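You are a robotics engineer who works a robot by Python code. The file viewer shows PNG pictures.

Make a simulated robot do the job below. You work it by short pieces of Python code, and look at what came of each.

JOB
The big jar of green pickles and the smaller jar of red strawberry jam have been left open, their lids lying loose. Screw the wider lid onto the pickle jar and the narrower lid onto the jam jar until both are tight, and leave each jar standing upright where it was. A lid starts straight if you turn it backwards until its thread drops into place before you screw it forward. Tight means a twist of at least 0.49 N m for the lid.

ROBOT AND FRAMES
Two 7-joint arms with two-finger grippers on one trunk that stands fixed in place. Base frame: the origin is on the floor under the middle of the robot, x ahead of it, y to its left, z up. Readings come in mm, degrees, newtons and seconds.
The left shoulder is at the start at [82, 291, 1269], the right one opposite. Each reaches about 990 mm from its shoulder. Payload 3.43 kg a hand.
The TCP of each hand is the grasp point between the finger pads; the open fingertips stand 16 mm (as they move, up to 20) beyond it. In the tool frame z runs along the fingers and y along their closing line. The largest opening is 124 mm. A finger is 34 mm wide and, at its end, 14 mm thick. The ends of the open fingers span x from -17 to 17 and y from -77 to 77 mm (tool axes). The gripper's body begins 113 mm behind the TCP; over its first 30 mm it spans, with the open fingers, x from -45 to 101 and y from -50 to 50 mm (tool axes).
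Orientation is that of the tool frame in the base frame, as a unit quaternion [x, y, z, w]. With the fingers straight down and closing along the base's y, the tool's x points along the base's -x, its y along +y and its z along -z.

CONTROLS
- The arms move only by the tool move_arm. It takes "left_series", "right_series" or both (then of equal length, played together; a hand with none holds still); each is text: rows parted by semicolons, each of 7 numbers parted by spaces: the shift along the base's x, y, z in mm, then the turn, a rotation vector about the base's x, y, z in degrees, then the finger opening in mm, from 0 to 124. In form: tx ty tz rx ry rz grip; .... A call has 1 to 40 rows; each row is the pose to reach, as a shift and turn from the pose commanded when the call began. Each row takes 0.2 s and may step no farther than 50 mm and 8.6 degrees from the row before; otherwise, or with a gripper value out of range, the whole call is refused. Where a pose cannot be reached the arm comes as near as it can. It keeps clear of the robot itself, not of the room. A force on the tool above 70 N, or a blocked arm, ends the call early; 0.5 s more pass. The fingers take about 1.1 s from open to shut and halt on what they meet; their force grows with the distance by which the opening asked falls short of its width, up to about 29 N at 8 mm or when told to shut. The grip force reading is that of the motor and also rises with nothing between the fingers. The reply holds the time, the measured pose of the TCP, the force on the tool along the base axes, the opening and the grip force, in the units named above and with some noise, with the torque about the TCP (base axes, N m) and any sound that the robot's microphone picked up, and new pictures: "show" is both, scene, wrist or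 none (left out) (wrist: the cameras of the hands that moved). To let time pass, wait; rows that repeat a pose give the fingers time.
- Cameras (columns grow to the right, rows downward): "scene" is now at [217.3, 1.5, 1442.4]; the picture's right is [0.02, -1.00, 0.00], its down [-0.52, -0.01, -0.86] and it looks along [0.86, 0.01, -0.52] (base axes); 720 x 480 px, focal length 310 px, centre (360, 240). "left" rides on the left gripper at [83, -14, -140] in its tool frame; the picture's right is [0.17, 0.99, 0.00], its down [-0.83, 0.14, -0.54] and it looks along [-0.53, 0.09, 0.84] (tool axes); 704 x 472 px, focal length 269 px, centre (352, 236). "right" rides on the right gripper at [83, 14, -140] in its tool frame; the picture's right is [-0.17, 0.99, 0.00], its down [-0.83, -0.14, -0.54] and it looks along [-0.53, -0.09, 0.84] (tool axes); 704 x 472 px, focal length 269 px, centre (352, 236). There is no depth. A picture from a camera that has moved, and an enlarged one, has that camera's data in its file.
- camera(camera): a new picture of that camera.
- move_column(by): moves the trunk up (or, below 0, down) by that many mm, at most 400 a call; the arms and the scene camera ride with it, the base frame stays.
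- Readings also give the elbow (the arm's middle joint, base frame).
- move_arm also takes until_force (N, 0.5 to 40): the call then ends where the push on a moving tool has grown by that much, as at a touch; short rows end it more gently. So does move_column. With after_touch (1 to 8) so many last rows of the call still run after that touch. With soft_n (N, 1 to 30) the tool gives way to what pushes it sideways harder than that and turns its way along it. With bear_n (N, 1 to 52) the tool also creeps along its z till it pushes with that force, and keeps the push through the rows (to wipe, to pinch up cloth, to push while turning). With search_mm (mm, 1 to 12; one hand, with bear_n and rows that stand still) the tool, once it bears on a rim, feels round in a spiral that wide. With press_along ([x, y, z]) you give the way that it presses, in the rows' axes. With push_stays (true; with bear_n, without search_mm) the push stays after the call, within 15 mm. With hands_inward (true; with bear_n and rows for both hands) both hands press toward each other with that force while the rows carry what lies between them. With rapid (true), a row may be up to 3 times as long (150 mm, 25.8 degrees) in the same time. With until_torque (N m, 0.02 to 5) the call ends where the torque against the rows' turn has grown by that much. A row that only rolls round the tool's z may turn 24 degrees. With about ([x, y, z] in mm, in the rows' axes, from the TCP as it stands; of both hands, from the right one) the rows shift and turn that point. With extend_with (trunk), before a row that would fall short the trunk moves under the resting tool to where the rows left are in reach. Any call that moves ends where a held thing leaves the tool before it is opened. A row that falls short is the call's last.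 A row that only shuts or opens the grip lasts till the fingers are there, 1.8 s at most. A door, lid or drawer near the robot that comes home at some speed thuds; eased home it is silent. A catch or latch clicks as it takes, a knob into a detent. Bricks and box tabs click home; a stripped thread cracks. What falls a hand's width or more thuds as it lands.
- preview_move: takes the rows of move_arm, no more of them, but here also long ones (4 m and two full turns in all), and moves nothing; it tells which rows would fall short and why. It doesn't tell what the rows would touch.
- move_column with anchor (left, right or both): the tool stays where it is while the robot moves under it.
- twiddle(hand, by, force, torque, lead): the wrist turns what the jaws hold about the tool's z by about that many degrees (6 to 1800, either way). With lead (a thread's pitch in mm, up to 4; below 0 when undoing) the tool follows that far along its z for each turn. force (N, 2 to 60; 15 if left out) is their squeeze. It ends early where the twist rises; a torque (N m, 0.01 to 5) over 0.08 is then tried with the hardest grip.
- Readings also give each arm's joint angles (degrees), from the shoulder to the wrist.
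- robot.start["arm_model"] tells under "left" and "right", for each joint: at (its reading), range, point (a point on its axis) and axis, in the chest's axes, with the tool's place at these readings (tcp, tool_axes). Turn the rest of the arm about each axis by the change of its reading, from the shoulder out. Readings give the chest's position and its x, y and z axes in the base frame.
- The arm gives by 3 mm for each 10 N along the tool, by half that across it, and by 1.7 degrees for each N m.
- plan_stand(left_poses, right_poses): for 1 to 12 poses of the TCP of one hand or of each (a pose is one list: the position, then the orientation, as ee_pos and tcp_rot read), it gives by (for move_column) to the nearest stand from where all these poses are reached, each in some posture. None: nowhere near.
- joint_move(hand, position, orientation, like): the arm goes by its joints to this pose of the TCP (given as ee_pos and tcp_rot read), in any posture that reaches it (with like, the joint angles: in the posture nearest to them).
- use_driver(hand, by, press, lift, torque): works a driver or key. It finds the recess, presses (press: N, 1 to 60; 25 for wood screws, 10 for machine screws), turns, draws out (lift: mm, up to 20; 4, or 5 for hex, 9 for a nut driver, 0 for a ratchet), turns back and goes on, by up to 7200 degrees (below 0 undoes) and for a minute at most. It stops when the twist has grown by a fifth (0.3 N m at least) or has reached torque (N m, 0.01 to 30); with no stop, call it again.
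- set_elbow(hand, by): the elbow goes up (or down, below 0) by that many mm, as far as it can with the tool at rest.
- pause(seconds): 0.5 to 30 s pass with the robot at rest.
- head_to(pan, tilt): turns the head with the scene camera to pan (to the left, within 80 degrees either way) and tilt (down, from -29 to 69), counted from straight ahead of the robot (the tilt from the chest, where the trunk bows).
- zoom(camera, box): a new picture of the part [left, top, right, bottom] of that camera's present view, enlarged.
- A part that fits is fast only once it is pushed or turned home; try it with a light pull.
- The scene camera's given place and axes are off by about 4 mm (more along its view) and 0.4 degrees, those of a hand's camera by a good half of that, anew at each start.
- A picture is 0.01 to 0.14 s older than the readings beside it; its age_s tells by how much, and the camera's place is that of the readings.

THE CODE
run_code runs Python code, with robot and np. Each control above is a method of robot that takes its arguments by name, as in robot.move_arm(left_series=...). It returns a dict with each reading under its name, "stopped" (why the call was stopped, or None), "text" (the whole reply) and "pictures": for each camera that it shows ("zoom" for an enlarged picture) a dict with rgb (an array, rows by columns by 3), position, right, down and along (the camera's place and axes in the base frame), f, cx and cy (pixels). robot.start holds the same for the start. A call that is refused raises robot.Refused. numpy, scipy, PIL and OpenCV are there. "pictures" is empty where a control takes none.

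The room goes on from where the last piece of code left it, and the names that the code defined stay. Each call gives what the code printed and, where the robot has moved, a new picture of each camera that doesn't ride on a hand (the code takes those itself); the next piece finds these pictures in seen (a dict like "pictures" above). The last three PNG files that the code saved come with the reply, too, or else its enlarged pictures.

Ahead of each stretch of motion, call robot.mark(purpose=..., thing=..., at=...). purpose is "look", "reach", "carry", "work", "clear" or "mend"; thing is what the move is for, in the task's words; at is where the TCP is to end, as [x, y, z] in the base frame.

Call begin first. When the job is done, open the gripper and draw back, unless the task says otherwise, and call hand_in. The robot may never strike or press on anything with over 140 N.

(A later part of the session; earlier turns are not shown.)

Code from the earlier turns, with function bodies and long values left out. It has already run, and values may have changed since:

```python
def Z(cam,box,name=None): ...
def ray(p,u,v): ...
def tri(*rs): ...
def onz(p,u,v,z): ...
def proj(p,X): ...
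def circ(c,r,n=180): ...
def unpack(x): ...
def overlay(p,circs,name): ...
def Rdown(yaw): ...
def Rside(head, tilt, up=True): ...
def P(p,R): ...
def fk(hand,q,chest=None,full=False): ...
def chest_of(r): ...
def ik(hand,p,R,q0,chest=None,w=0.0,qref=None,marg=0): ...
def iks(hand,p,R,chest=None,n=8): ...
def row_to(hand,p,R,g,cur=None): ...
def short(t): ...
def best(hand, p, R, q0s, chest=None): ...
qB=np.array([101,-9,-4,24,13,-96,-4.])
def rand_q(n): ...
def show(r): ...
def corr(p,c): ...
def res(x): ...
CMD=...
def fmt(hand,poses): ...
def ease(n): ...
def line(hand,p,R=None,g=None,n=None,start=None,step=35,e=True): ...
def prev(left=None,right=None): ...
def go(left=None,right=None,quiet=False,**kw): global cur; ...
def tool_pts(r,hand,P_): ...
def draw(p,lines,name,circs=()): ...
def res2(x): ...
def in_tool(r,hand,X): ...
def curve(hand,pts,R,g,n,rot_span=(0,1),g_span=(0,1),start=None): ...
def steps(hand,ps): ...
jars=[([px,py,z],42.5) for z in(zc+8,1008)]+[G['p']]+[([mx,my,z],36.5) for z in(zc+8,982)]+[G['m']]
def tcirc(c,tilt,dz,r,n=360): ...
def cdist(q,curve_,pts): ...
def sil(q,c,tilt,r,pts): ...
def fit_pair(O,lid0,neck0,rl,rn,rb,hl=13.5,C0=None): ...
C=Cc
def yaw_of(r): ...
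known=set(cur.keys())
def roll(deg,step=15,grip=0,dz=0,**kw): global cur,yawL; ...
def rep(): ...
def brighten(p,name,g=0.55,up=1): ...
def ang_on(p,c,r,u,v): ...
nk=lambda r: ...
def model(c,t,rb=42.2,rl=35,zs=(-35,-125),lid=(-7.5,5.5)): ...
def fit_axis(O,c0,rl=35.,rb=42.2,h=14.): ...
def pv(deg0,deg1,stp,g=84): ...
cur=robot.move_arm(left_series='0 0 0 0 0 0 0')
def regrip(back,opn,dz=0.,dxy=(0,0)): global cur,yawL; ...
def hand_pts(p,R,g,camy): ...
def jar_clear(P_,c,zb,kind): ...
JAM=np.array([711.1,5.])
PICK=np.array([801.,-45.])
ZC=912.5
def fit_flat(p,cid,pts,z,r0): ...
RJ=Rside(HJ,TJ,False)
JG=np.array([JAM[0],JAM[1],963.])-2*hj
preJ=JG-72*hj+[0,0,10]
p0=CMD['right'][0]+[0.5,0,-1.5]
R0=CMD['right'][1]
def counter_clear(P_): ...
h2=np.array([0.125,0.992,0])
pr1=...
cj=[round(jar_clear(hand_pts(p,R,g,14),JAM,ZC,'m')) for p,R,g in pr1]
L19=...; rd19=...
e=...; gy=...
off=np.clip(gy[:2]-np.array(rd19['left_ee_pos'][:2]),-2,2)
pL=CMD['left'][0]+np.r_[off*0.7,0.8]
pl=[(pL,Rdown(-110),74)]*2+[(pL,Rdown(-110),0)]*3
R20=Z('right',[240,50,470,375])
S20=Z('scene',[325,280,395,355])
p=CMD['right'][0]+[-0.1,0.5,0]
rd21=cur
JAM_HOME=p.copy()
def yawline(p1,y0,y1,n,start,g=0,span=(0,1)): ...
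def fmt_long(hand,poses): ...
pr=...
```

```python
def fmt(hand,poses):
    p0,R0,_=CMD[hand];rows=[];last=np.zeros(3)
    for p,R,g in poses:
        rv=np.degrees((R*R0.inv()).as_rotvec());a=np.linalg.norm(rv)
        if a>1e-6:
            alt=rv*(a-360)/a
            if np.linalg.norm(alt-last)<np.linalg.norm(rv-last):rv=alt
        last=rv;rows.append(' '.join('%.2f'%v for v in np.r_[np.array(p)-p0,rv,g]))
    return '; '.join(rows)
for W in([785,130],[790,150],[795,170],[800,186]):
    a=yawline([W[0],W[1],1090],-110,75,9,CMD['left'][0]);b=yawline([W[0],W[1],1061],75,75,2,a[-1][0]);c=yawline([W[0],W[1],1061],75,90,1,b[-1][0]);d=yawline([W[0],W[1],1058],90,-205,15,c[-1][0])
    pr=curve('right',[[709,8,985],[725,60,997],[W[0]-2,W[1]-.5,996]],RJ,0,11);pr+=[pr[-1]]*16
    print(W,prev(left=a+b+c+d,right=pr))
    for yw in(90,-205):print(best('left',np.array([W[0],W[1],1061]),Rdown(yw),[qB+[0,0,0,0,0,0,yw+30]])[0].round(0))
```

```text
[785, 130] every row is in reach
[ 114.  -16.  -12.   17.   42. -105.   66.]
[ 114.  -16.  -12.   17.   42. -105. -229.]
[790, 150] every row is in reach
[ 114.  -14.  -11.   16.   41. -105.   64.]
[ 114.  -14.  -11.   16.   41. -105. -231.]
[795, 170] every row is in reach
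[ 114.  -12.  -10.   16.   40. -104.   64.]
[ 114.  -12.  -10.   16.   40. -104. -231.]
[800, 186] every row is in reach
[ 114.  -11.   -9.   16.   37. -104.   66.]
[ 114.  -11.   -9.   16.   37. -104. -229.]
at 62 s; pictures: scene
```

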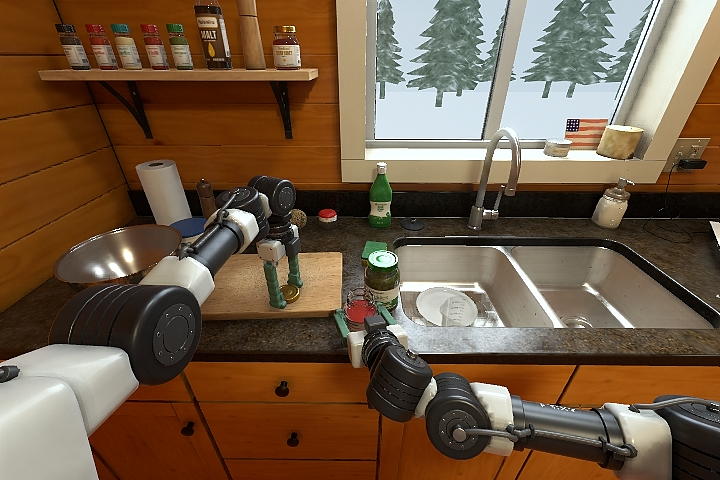

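```python
n=24;W=np.array([792,160.]);YJ=80
pl0=curve('left',[[800,183,1010],[W[0],W[1],1094]],Rdown(-110),0,13);pl0+=[pl0[-1]]*(n-13)
pl=[(p,Rdown(-110+(YJ+110)*min(1,max(0,k)/(n-1))),0) for k,(p,R,g) in enumerate(pl0)]
WJ=np.array([W[0]-2,W[1]-.3,998.])
pr=[(CMD['right'][0],RJ,0)]*4+curve('right',[[709,8,986],[724,66,999],WJ],RJ,0,n-4)
print(steps('left',pl),steps('right',pr))
c1=[round(jar_clear(hand_pts(p,R,70,14),PICK,ZC,'p')) for p,R,g in pr];print(c1)
c2=[round(jar_clear(hand_pts(p,R,61,-14),b[0][:2]+[2,.5],b[0][2]-52,'m')) for (p,R,g),b in zip(pl,pr)];print(c2)
t1=prev(left=pl,right=pr);print(t1)
if 'every row' in t1 and min(c1)>6 and min(c2)>10:
    robot.mark(purpose='carry',thing='jam jar and narrower lid',at=[float(v) for v in WJ])
    go(left=pl,right=pr);yawL=YJ;roll.q7=cur['left_joint angles'][6];rd22=cur
    R22b=Z('right',[240,80,470,385],'a.png');L22=Z('left',[275,115,435,268],'b.png');S22b=Z('scene',[245,225,345,315],'c.png')
```

```text
(np.float64(14.124320882057908), np.float64(8.260869565217416)) (np.float64(15.174501818409171), np.float64(0.0))
[13, 13, 13, 13, 13, 13, 13, 14, 15, 17, 23, 31, 39, 47, 56, 64, 72, 79, 86, 92, 97, 102, 105, 107]
[139, 135, 135, 128, 122, 117, 114, 108, 98, 85, 69, 51, 39, 31, 26, 23, 21, 20, 20, 20, 20, 20, 20, 20]
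every row is in reach
stopped None; time_s 67.5; 
left [791.5, 159.3, 1093.2] z [ 0.005  0.004 -1.   ] x [-0.142 -0.99  -0.005] F [-0.1, 0.7, -0.3] T [0.02, 0.02, 0.02] w 60.7 g 28.5 q [108.2, -10.3, -8.1, 33.9, 14.7, -113.4, 79.9]
right [790.6, 157.8, 996.4] z [ 0.897  0.227 -0.379] x [-0.368 -0.089 -0.926] F [-0.6, 0.2, -3.7] T [-0.03, -0.01, -0.01] w 69.4 g 28.8 q [88.4, -6.8, -76.8, 66.5, 11.7, -58.1, 59.7]
{"left joints allow a turn about the tool's z of": [90.0, -40.0], "right joints allow a turn about the tool's z of": [70.0, -100.0], 'trunk travel left (down, up)': [-426.0, 165.0], 'chest position': [64.2, -0.5, 1280.1], 'stops so far': 1}
at 68 s; pictures: scene, a.png, b.png, c.png
```

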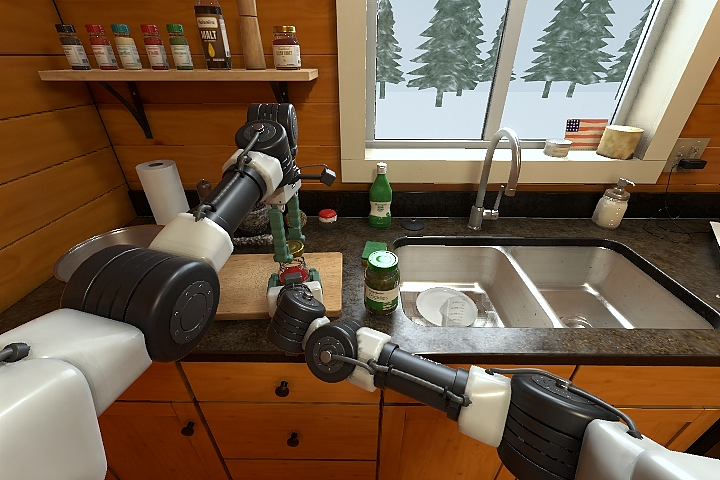

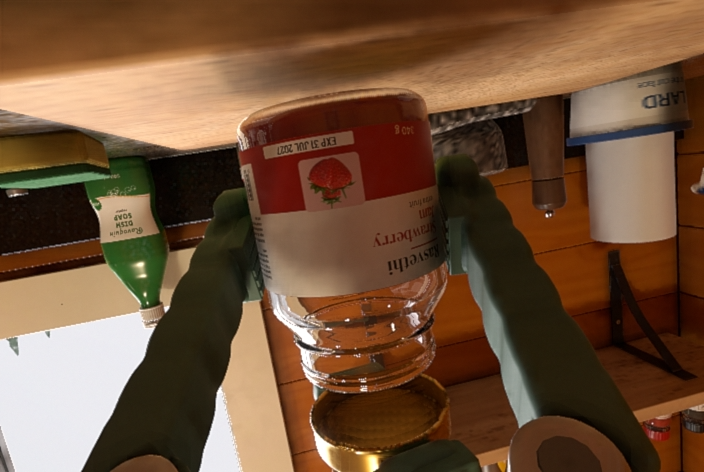

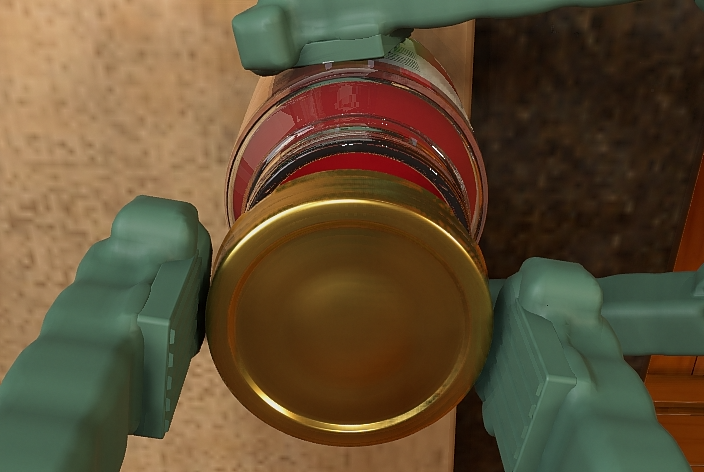

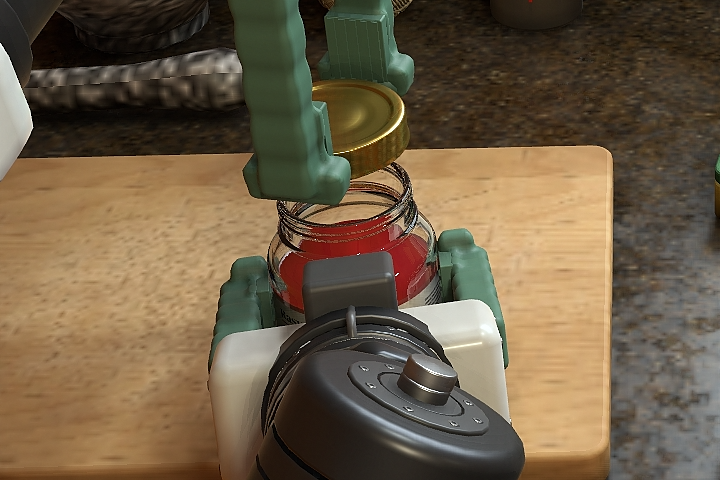

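```python
S22=Z('scene',[262,234,322,278],'a.png');R22=Z('right',[285,278,445,385]);brighten(R22,'b.png',g=.7);L22=Z('left',[280,130,430,265],'c.png')
```

```text
at 68 s; pictures: a.png, b.png, c.png
```

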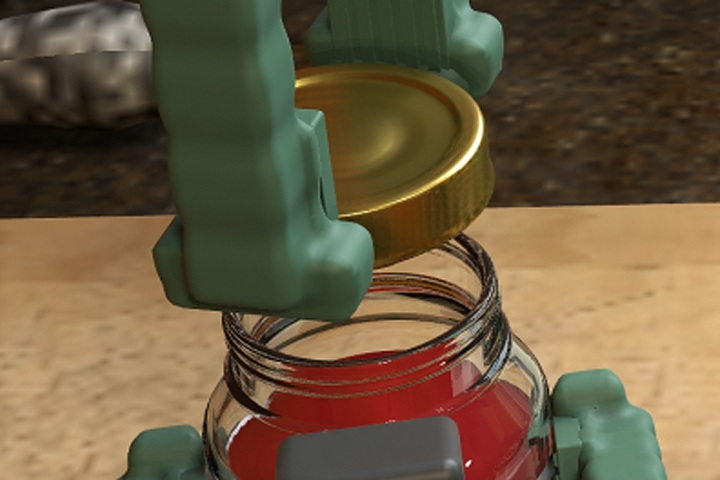

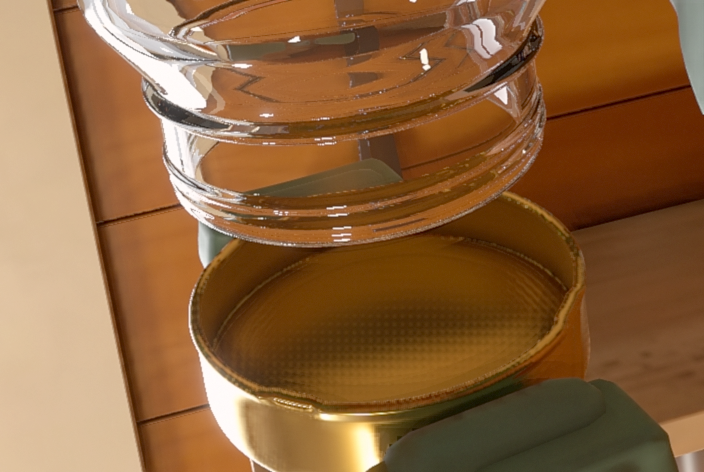

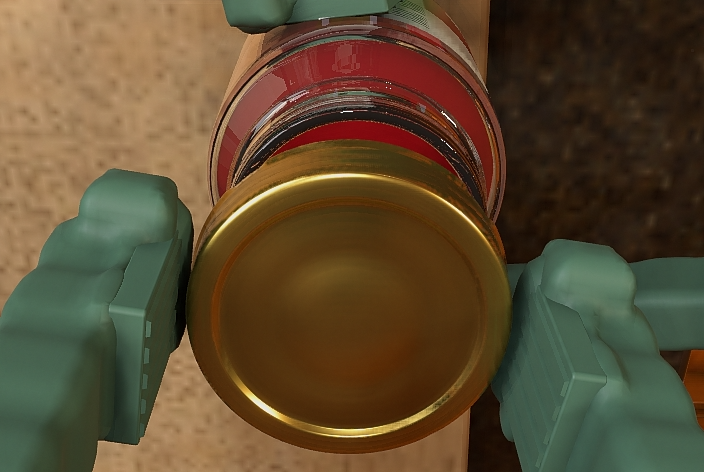

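```python
O=[('S',S22,'lt',[(300,68),(360,63),(420,70),(465,90),(484,120)]),
('S',S22,'lb',[(380,268),(430,252),(470,227),(494,185)]),
('S',S22,'n',[(222,318),(500,290),(485,255),(465,236),(290,364),(350,367),(420,352)]),
('R',R22,'lb',[(189,315),(203,270),(232,240),(350,414),(420,405),(490,385),(586,270),(565,225),(510,193),(215,375)]),
('R',R22,'n',[(200,222),(250,241),(320,247),(390,240),(460,218),(515,184)]),
('L',L22,'lt',[(187,310),(513,315),(350,454),(235,410),(465,415),(285,443),(420,442)]),
('L',L22,'lb',[(350,140),(290,150),(410,150)]),
('L',L22,'n',[(355,106),(300,118),(410,118)]),
('R',R22b,'body',[(238,140),(250,220),(264,288),(432,130),(445,240)]),
('L',L22,'body',[(232,85),(484,80)]),
]
lid0=tool_pts(rd22,'left',[0,0,21]);neck0=np.array(rd22['right_ee_pos'])+np.array([711.1,5,1016.5])-np.array(rd21['right_ee_pos'])
print(lid0,neck0)
xj,Cj,cs=fit_pair(O,lid0,neck0,29.8,27.2,35.6,hl=13.8)
print(Cj, in_tool(rd22,'left',xj[18:21]))
draw(corr(S22,Cj['S']),cs,'a.png');draw(corr(R22,Cj['R']),cs,'b.png');draw(corr(L22,Cj['L']),cs,'c.png')
```

```text
[ 791.595  159.382 1072.2  ] [ 792.5  158.8 1050.8]
lid [ 792.158  160.046 1072.052] [-0.261 -0.005] neck [ 791.338  158.788 1049.802] [-0.001  0.866] radii [29.918 27.56  35.98  14.371]
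neck-lid [ -0.82   -1.258 -22.251] +- [0.371 0.315 0.325] tilt sd [0.525 0.547 0.39  0.446] rms 0.6287754262918872
{'S': array([ 1.147, -1.746,  4.289,  0.343,  0.259, -0.073]), 'L': array([ 0.973,  0.386, -2.113,  0.177, -0.451, -0.098]), 'R': array([ 0.282,  0.918, -0.855, -0.063, -0.118, -0.076])} [-0.736 -0.462 21.153]
at 68 s; pictures: a.png, b.png, c.png
```

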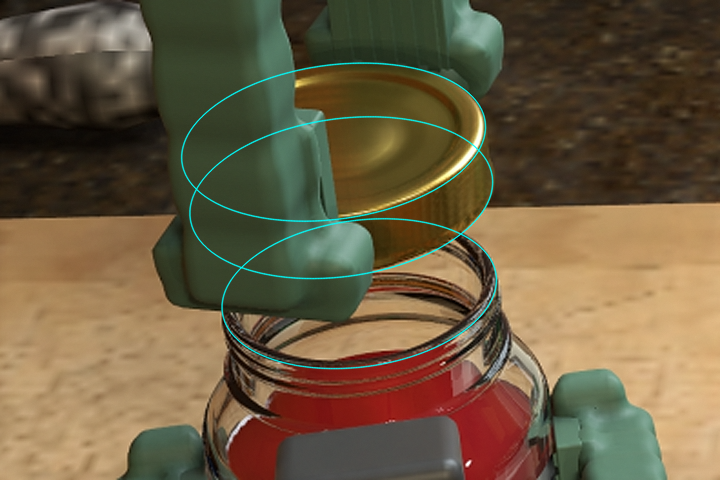

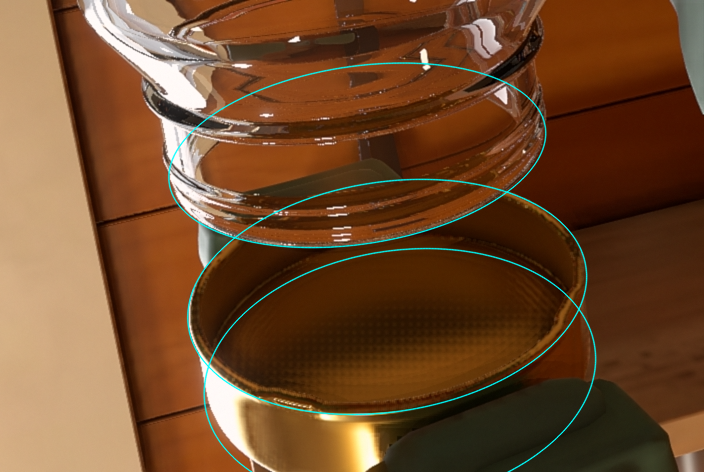

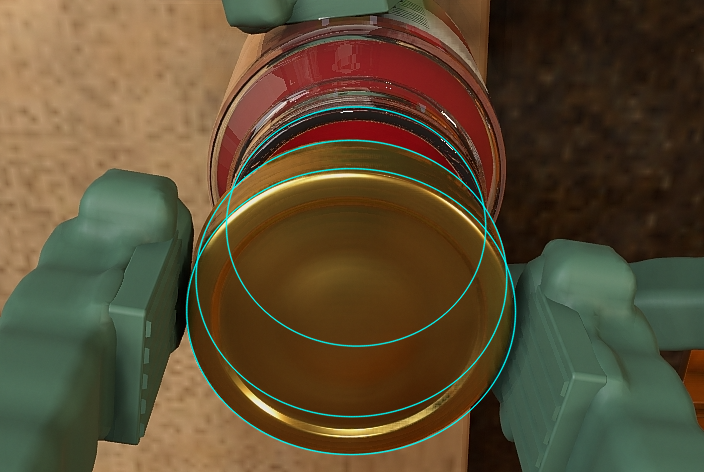

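```python
C=Cj
p0=CMD['left'][0].copy();pc=p0+[-0.7,-1.1,0]
robot.mark(purpose='carry',thing='narrower lid',at=[float(v) for v in pc+[0,0,-30]])
go(left=line('left',pc+[0,0,-18],n=3),quiet=True)
go(left=line('left',pc+[0,0,-36],n=9,e=False),until_force=4);rd23=cur
CMD['left']=[np.array([pc[0],pc[1],cur['left_ee_pos'][2]]),Rdown(yawL),0]
known|={'stops so far'}
rep()
S23=Z('scene',[262,240,322,284],'a.png');R23=Z('right',[285,278,445,385]);brighten(R23,'b.png',g=.7,up=2)
```

```text
stopped stopped in row 9 (left hand): the force on the tool changed by as much as was asked; the commanded pose now lies on the row's line, as far along as the tool got; time_s 71.0; 
left [791.4, 156.7, 1062.9] z [ 0.002  0.001 -1.   ] x [-0.142 -0.99  -0.002] F [-2.0, 0.2, 0.2] T [-0.03, 0.05, -0.03] w 60.7 g 28.4 q [105.1, -10.3, -8.5, 35.2, 15.3, -111.8, 79.7]
right [790.4, 157.4, 994.9] z [ 0.898  0.225 -0.379] x [-0.368 -0.09  -0.926] F [1.2, 0.2, -5.4] T [-0.01, 0.07, 0.0] w 69.4 g 28.3 q [88.3, -6.9, -76.6, 66.3, 11.6, -57.9, 59.7]
{"left joints allow a turn about the tool's z of": [100.0, -40.0], 'trunk travel left (down, up)': [-426.0, 165.0], 'chest position': [64.2, -0.5, 1280.1], 'stops so far': 1, 'stopped in row 9 (left hand)': "the force on the tool changed by as much as was asked; the commanded pose now lies on the row's line, as far along as the tool got"}
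yaw 80 (meas 81.8) q7 80 d [ 1.  -0.7 68. ] FL [-2.0, 0.2, 0.2] TL [-0.03, 0.05, -0.03] FR [1.2, 0.2, -5.4] TR [-0.01, 0.07, 0.0] w 60.7 stopped in row 9 (left hand): the force on the tool changed by as much as was asked; the commanded pose now lies on the row's line, as far along as the tool got {}
at 71 s; pictures: scene, a.png, b.png
```

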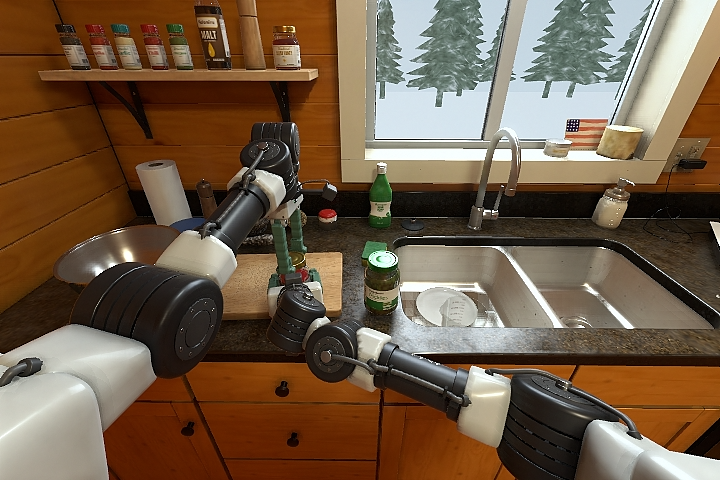

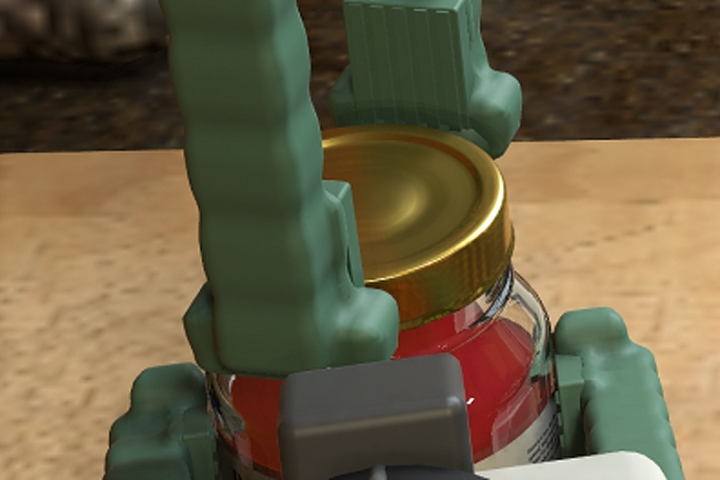

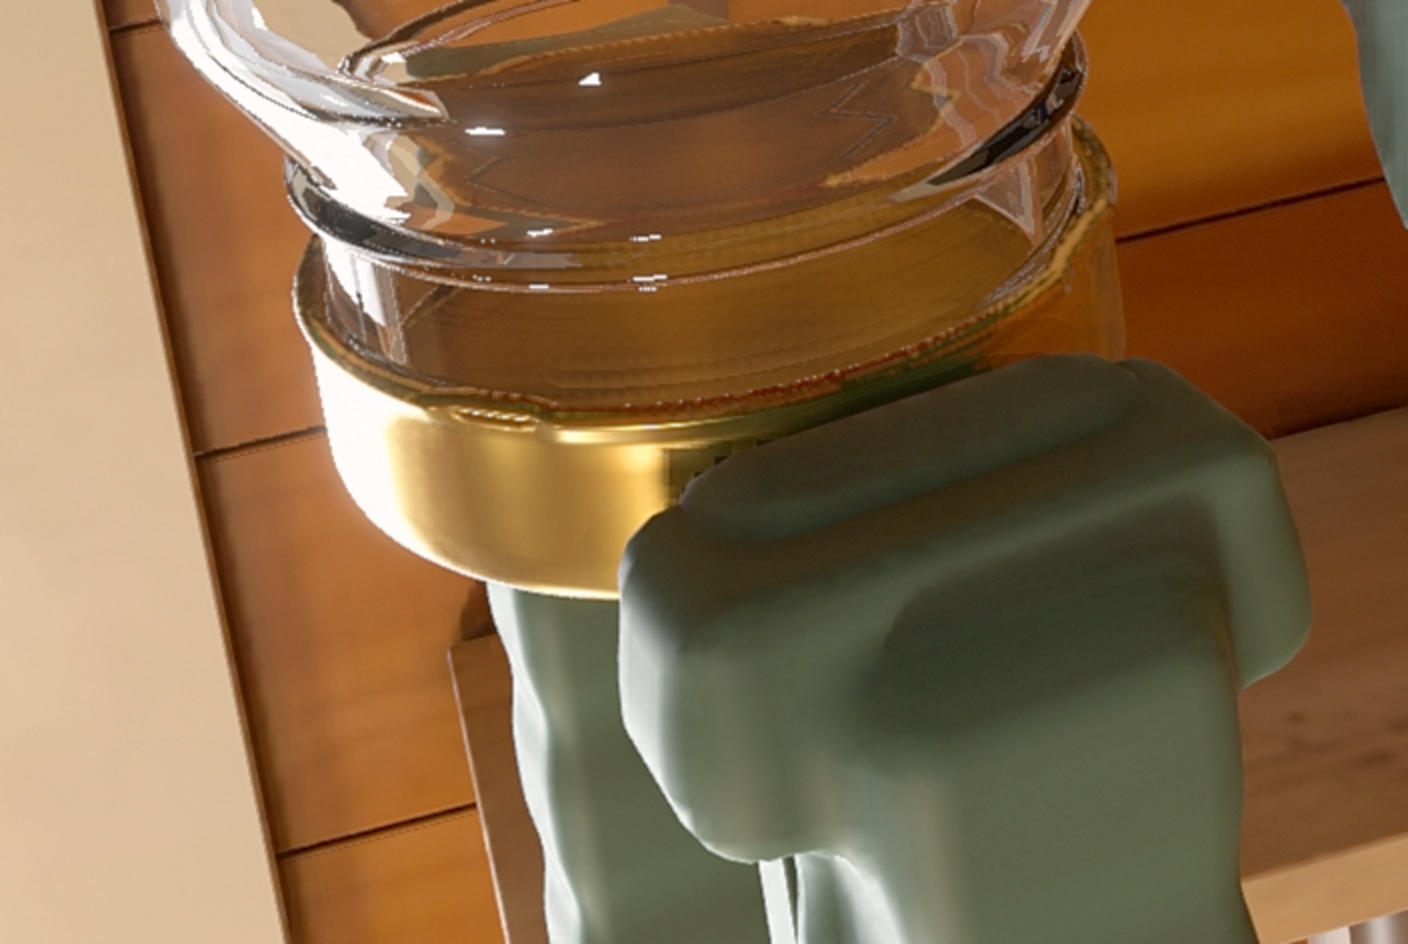

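```python
yawL=yaw_of(cur);roll.q7=cur['left_joint angles'][6]
robot.mark(purpose='work',thing='narrower lid',at=[float(v) for v in CMD['left'][0]])
roll(30,step=2.5,bear_n=3,until_torque=0.15)
R24=Z('right',[285,278,445,385]);brighten(R24,'b.png',g=.7,up=2)
print(robot.preview_move(left_series='; '.join('0 0 0 0 0 %d 0'%-a for a in range(15,301,15)))['text'])
```

```text
yaw 85 (meas 85.1) q7 82 d [ 3.2 -0.9 67.1] FL [-0.1, 0.3, 0.8] TL [-0.04, 0.05, -0.04] FR [0.3, 0.7, -4.6] TR [-0.02, 0.02, 0.05] w 60.7 stopped in row 3 (left hand): the torque grew by the amount asked; the commanded pose is now the measured one {'stopped in row 3 (left hand)': 'the torque grew by the amount asked; the commanded pose is now the measured one'}
every row is in reach
at 72 s; pictures: scene, b.png
```

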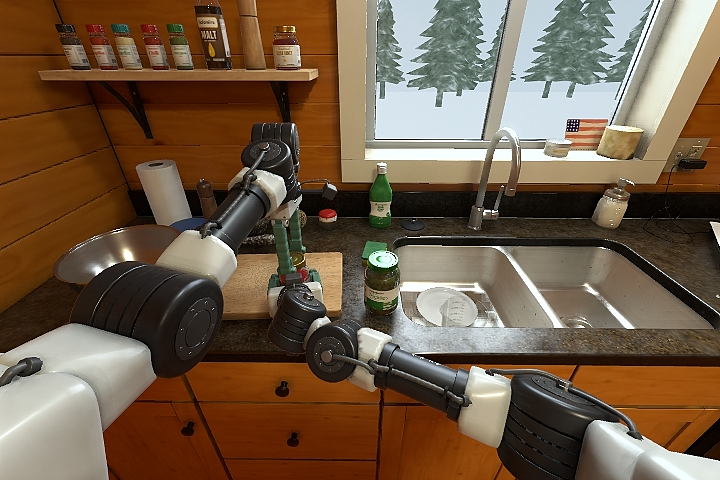

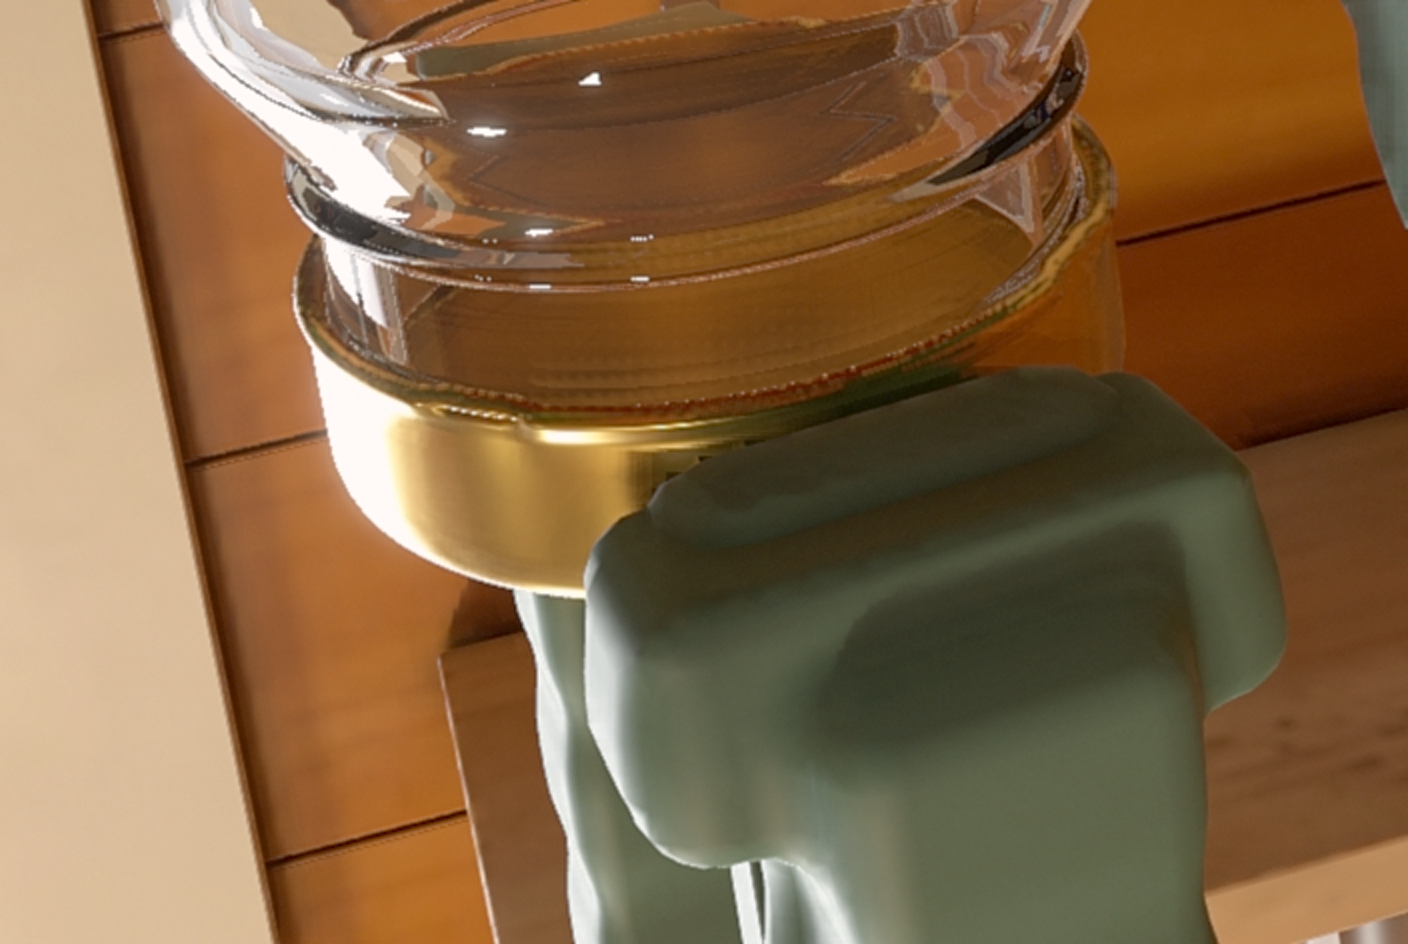

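```python
def roll_seq(stepsdeg,**kw):
    global cur,yawL
    a=np.cumsum(stepsdeg)
    cur=robot.move_arm(left_series='; '.join('0 0 0 0 0 %.2f 0'%v for v in a),**kw)
    if cur['stopped']:
        import re as _re
        k=int(_re.search(r'row (\d+)',cur['stopped']).group(1));yawL+=a[min(k,len(a))-1]
    else: yawL+=a[-1]
    yawL=yaw_of(cur);roll.q7=cur['left_joint angles'][6];rep()
Y0=yawL
roll_seq([-8]+[-15]*14+[-11,-8,-6,-4]+[-2.5]*16,bear_n=2,until_torque=0.25)
print('turned',Y0-yawL);show(cur)
R25=Z('right',[285,278,445,385]);brighten(R25,'b.png',g=.7,up=2);R25b=Z('right',[240,80,470,385],'a.png')
```

```text
yaw -167 (meas -167.1) q7 -119 d [ 2.4  1.2 65.9] FL [-1.0, 0.3, 1.4] TL [-0.03, 0.03, -0.1] FR [1.3, 0.1, -6.7] TR [-0.01, 0.02, 0.11] w 60.7 stopped in row 22 (left hand): the torque grew by the amount asked; the commanded pose is now the measured one {'stopped in row 22 (left hand)': 'the torque grew by the amount asked; the commanded pose is now the measured one'}
turned 252.19758774667775
stopped stopped in row 22 (left hand): the torque grew by the amount asked; the commanded pose is now the measured one; time_s 77.2; 
left [792.2, 158.6, 1058.2] z [-0.007  0.005 -1.   ] x [ 0.975  0.223 -0.005] F [-1.0, 0.3, 1.4] T [-0.03, 0.03, -0.1] w 60.7 g 29.0 q [116.8, -7.0, 6.4, 9.8, -42.1, -100.4, -118.8]
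right [789.8, 157.4, 992.3] z [ 0.896  0.223 -0.384] x [-0.373 -0.092 -0.923] F [1.3, 0.1, -6.7] T [-0.01, 0.02, 0.11] w 69.4 g 29.1 q [88.2, -7.0, -76.5, 66.1, 11.6, -57.9, 59.6]
{"left joints allow a turn about the tool's z of": [50.0, -300.0], 'trunk travel left (down, up)': [-426.0, 165.0], 'chest position': [64.3, -0.6, 1280.1], 'stops so far': 1, 'stopped in row 22 (left hand)': 'the torque grew by the amount asked; the commanded pose is now the measured one'}
at 77 s; pictures: scene, b.png, a.png
```

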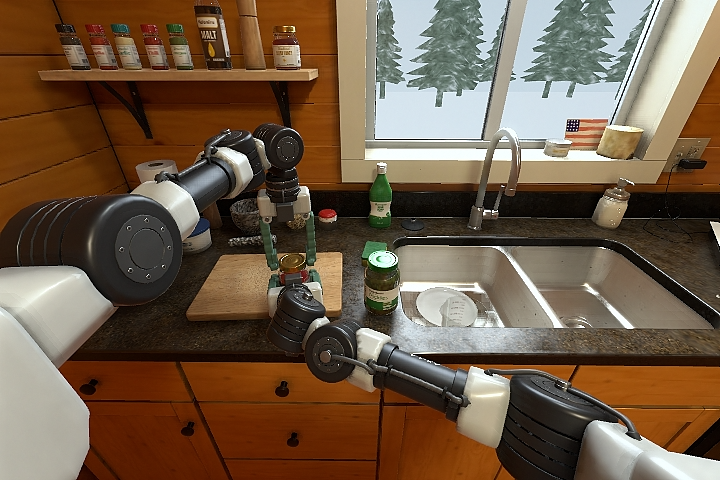

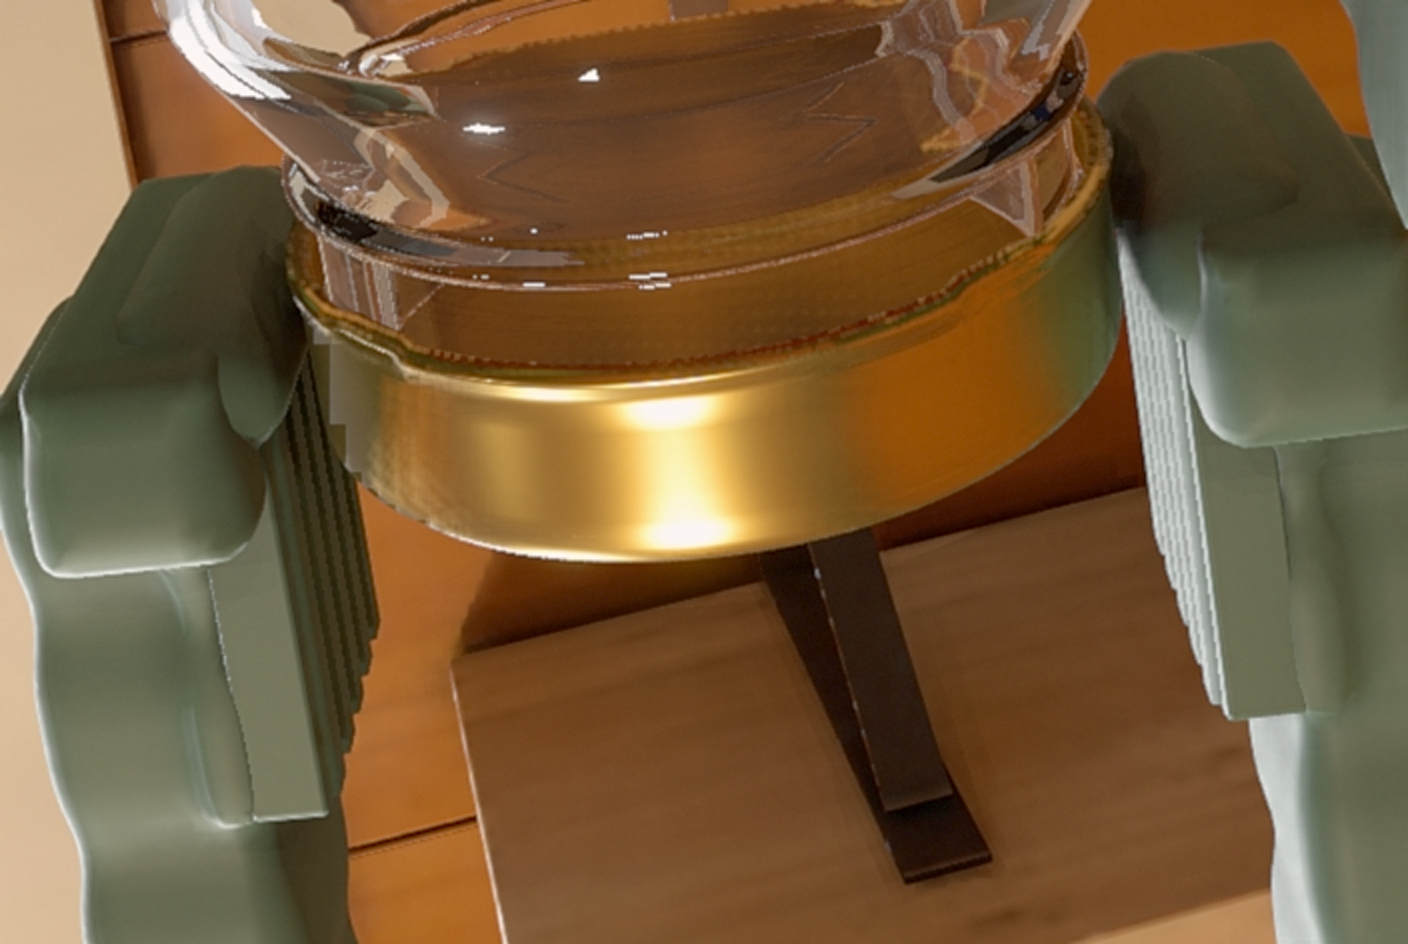

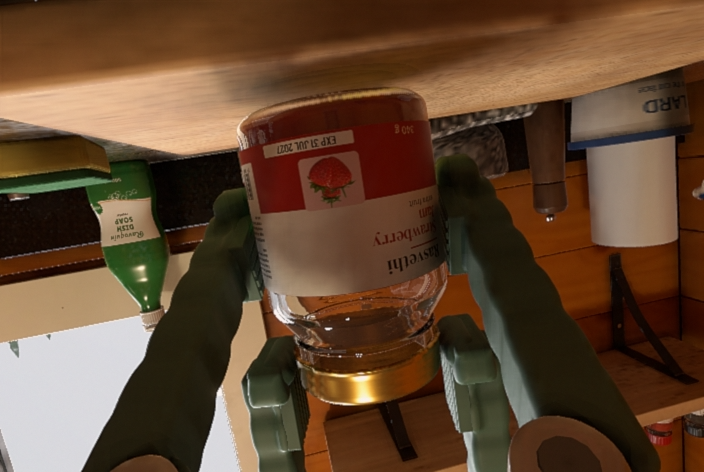

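```python
last=0
for i in range(7):
    roll(-6 if i==0 else -3,step=2)
    T=(cur['left_ft_torque'][2]-cur['right_ft_torque'][2])/2
    if T>0.66 or (T>0.56 and T<last+0.02):break
    last=T
print(T)
R26=Z('right',[285,278,445,385]);brighten(R26,'b.png',g=.7,up=2);R26b=Z('right',[240,80,470,385],'a.png')
```

```text
yaw -173 (meas -172.3) q7 -124 d [ 2.4 -0.5 63.4] FL [0.9, -0.5, 0.2] TL [-0.01, 0.01, 0.44] FR [-0.1, 0.1, -4.5] TR [-0.05, 0.03, -0.42] w 60.7 None {}
yaw -176 (meas -175.4) q7 -127 d [ 2.3 -0.5 63.4] FL [1.1, -1.5, 0.0] TL [-0.01, 0.0, 0.47] FR [-0.6, 1.0, -5.4] TR [-0.03, -0.02, -0.5] w 60.7 None {}
yaw -179 (meas -178.7) q7 -130 d [ 2.8 -0.5 63.4] FL [-0.5, -0.5, -0.3] TL [-0.01, -0.01, 0.3] FR [-0.1, -0.1, -5.9] TR [-0.01, 0.05, -0.31] w 60.4 None {}
yaw -182 (meas -181.6) q7 -133 d [ 2.8 -0.5 63.2] FL [1.2, 0.6, -0.3] TL [0.0, -0.02, 0.49] FR [-1.3, 0.1, -3.4] TR [-0.02, -0.01, -0.5] w 59.8 None {}
yaw -185 (meas -184.4) q7 -135 d [ 2.5 -0.6 63.3] FL [0.5, -0.9, -0.8] TL [-0.01, 0.01, 0.59] FR [-0.4, 0.6, -4.1] TR [0.02, -0.05, -0.58] w 59.5 None {}
yaw -188 (meas -187.5) q7 -138 d [ 1.9  1.3 63.3] FL [1.4, -0.7, -1.0] TL [0.03, -0.05, 0.64] FR [-1.6, 0.6, -3.9] TR [-0.01, 0.0, -0.65] w 59.5 None {}
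yaw -191 (meas -190.3) q7 -140 d [ 1.8  1.2 63.3] FL [1.1, -1.0, -1.0] TL [0.04, -0.02, 0.73] FR [-1.6, 0.2, -3.6] TR [-0.04, -0.05, -0.75] w 59.5 None {}
0.74
at 83 s; pictures: scene, b.png, a.png
```

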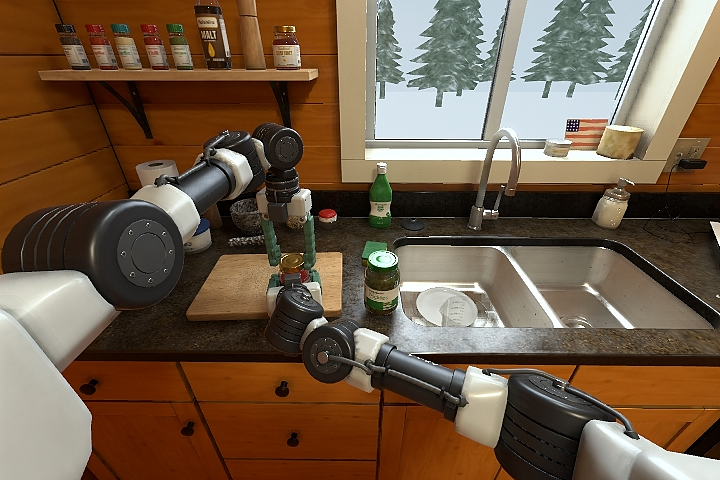

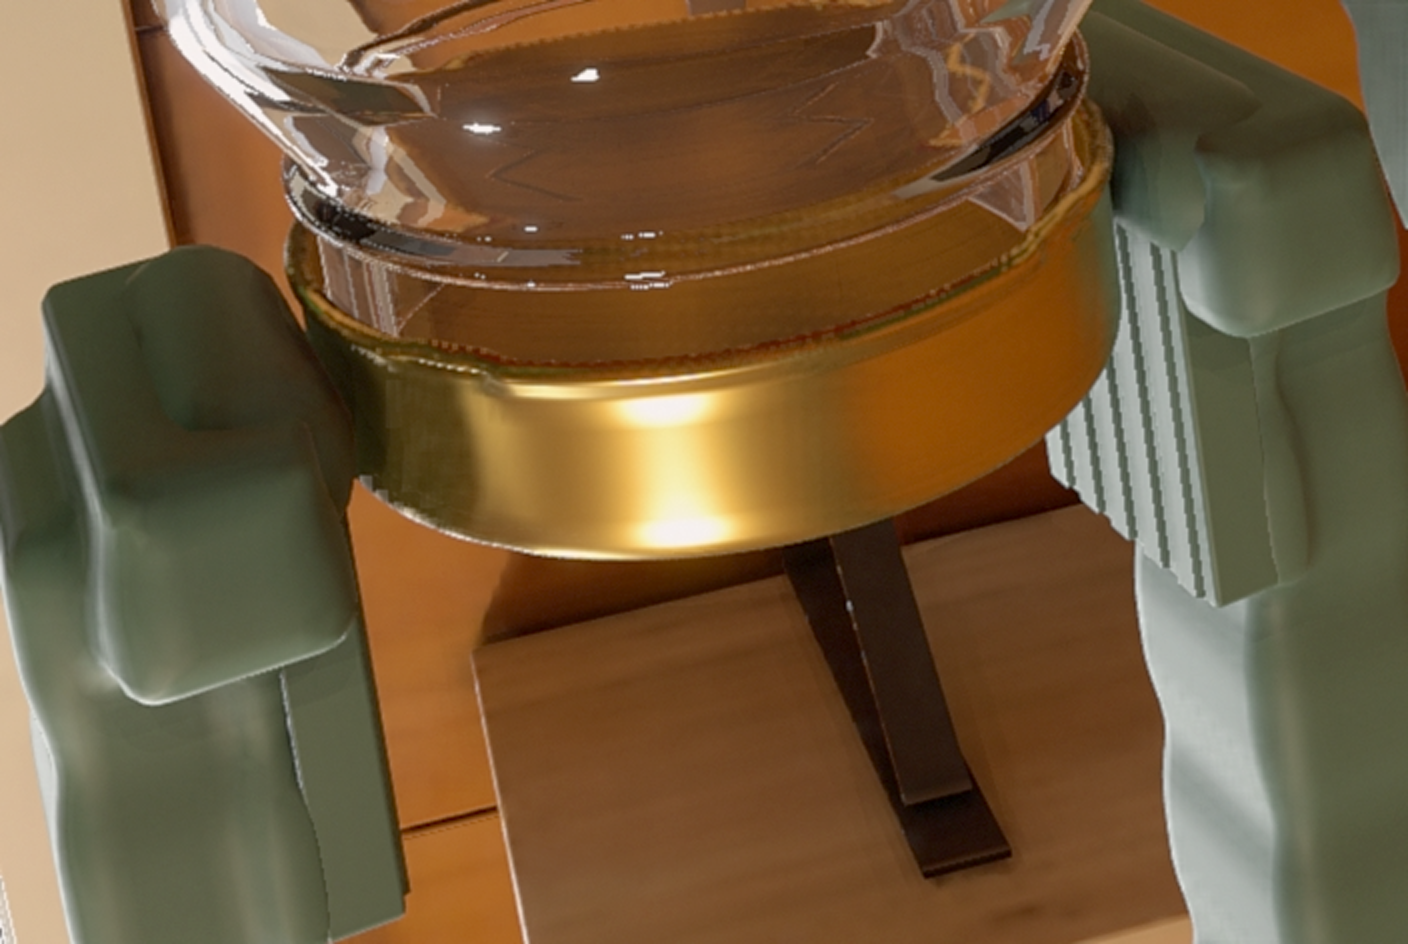

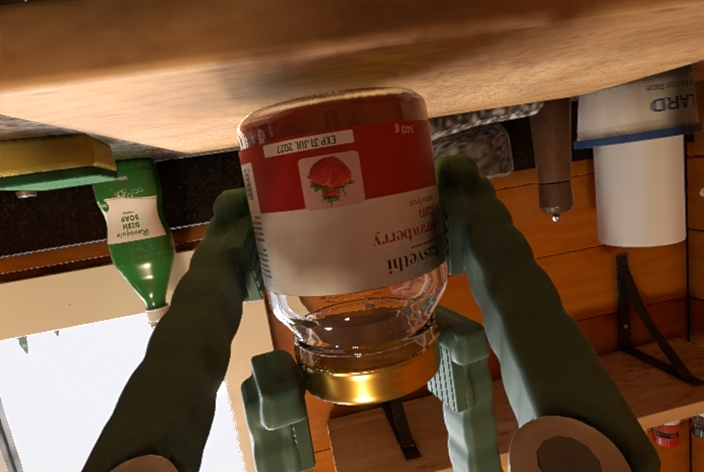

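```python
pL=np.array(cur['left_ee_pos']);yawL=yaw_of(cur)-1.3;CMD['left']=[pL.copy(),Rdown(yawL),0]
pl=[(pL,Rdown(yawL),76)];pl+=line('left',pL+[0,3,48],Rdown(yawL+6),84,n=3,start=pl[-1])
robot.mark(purpose='clear',thing='narrower lid',at=[float(v) for v in pl[-1][0]])
go(left=pl);yawL+=6
R27=Z('right',[285,278,445,385]);brighten(R27,'a.png',g=.7)
JH=JAM_HOME+[0,0,7]
pr=curve('right',[[726,68,1001],[710,12,988],JH],RJ,0,14)
c1=[round(jar_clear(hand_pts(p,R,70,14),PICK,ZC,'p')) for p,R,g in pr];print(c1,steps('right',pr))
t1=prev(right=pr);print(t1)
if not cur['stopped'] and 'every row' in t1 and min(c1)>6 and cur['left_gripper_width']>75:
    robot.mark(purpose='carry',thing='jam jar',at=[float(v) for v in JAM_HOME])
    go(right=pr)
    R28=Z('right',[240,80,470,385],'b.png');S28=Z('scene',[325,280,395,355]);draw(corr(S28,C['S']),[],'c.png',jars)
```

```text
stopped None; time_s 84.7; 
left [791.2, 161.1, 1106.6] z [-0.004  0.006 -1.   ] x [ 0.997 -0.082 -0.004] F [0.2, 0.9, -0.5] T [-0.03, 0.0, 0.0] w 83.5 g 0.0 q [120.2, -7.3, 9.3, 10.6, -39.6, -105.1, -138.7]
right [792.0, 159.0, 993.1] z [ 0.897  0.221 -0.384] x [-0.373 -0.091 -0.923] F [0.2, -0.1, -4.2] T [0.0, -0.01, 0.0] w 69.4 g 29.0 q [88.2, -7.0, -76.3, 66.0, 11.4, -57.9, 59.5]
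{"left joints allow a turn about the tool's z of": [30.0, -130.0], 'trunk travel left (down, up)': [-426.0, 165.0], 'chest position': [64.2, -0.5, 1280.0], 'stops so far': 1}
[104, 98, 91, 82, 72, 61, 49, 38, 27, 18, 15, 13, 13, 13] (np.float64(18.456092527238592), np.float64(0.0))
every row is in reach
stopped None; time_s 88.1; 
left [791.2, 161.1, 1106.5] z [-0.004  0.006 -1.   ] x [ 0.997 -0.082 -0.004] F [0.6, 0.6, -0.4] T [0.03, 0.02, 0.02] w 83.5 g 0.0 q [120.2, -7.3, 9.3, 10.6, -39.5, -105.0, -138.7]
right [709.9, 1.9, 966.1] z [ 0.896  0.222 -0.384] x [-0.373 -0.093 -0.923] F [1.2, 0.3, -4.7] T [0.01, 0.0, -0.02] w 69.4 g 28.4 q [85.1, 19.5, -85.9, 101.1, 21.7, -66.5, 58.6]
{"right joints allow a turn about the tool's z of": [140.0, -200.0], 'trunk travel left (down, up)': [-426.0, 165.0], 'chest position': [64.2, -0.6, 1280.0], 'stops so far': 1}
at 88 s; pictures: scene, a.png, b.png, c.png
```

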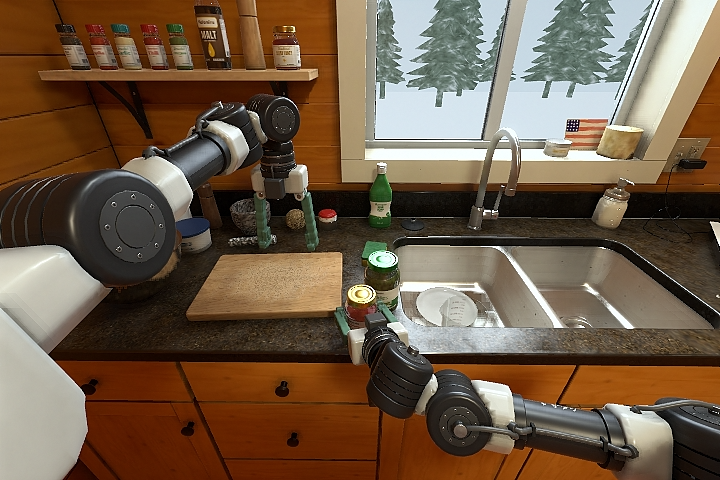

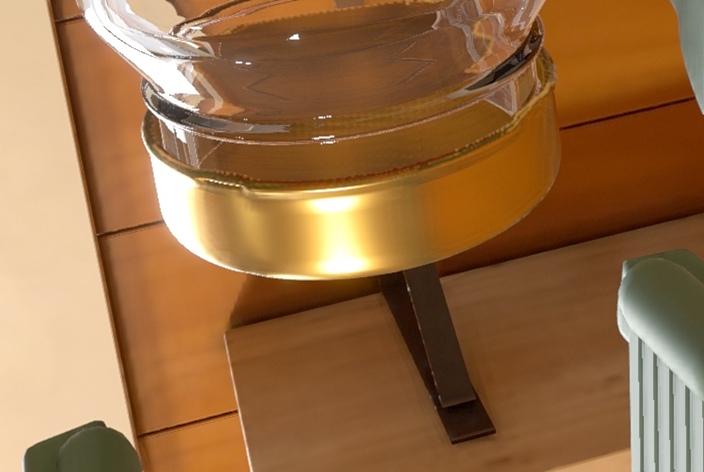

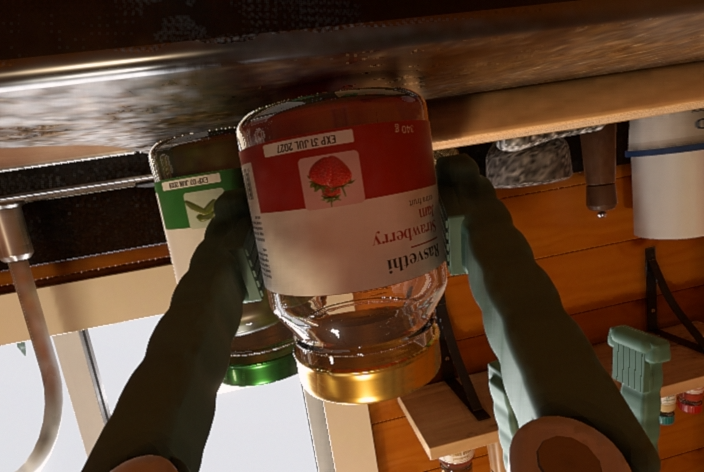

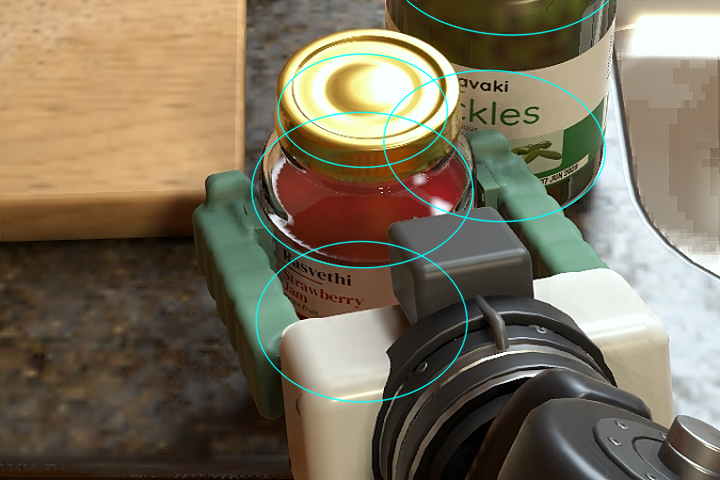

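```python
pe=CMD['right'][0]+[-0.7,2,0]
pr=[(pe+[0,0,-1.5],RJ,0)];pr+=line('right',pe+[0,0,-10],n=5,e=False,start=pr[-1])
go(right=pr,until_force=4)
R29=Z('right',[240,80,470,385],'b.png')
```

```text
stopped stopped in row 6 (right hand): the force on the tool changed by as much as was asked; the commanded pose now lies on the row's line, as far along as the tool got; time_s 89.8; 
left [791.1, 161.1, 1106.4] z [-0.004  0.006 -1.   ] x [ 0.997 -0.082 -0.004] F [-0.2, 0.0, -0.6] T [0.0, -0.01, 0.01] w 83.5 g 0.1 q [120.2, -7.3, 9.3, 10.6, -39.5, -105.0, -138.7]
right [709.8, 5.0, 961.2] z [ 0.897  0.221 -0.384] x [-0.373 -0.091 -0.923] F [0.3, -0.1, -3.5] T [0.0, 0.01, 0.02] w 69.4 g 28.6 q [85.0, 19.1, -86.6, 100.6, 22.6, -66.2, 58.3]
{"right joints allow a turn about the tool's z of": [140.0, -200.0], 'trunk travel left (down, up)': [-426.0, 165.0], 'chest position': [64.2, -0.6, 1279.9], 'stops so far': 1, 'stopped in row 6 (right hand)': "the force on the tool changed by as much as was asked; the commanded pose now lies on the row's line, as far along as the tool got"}
at 90 s; pictures: scene, b.png
```

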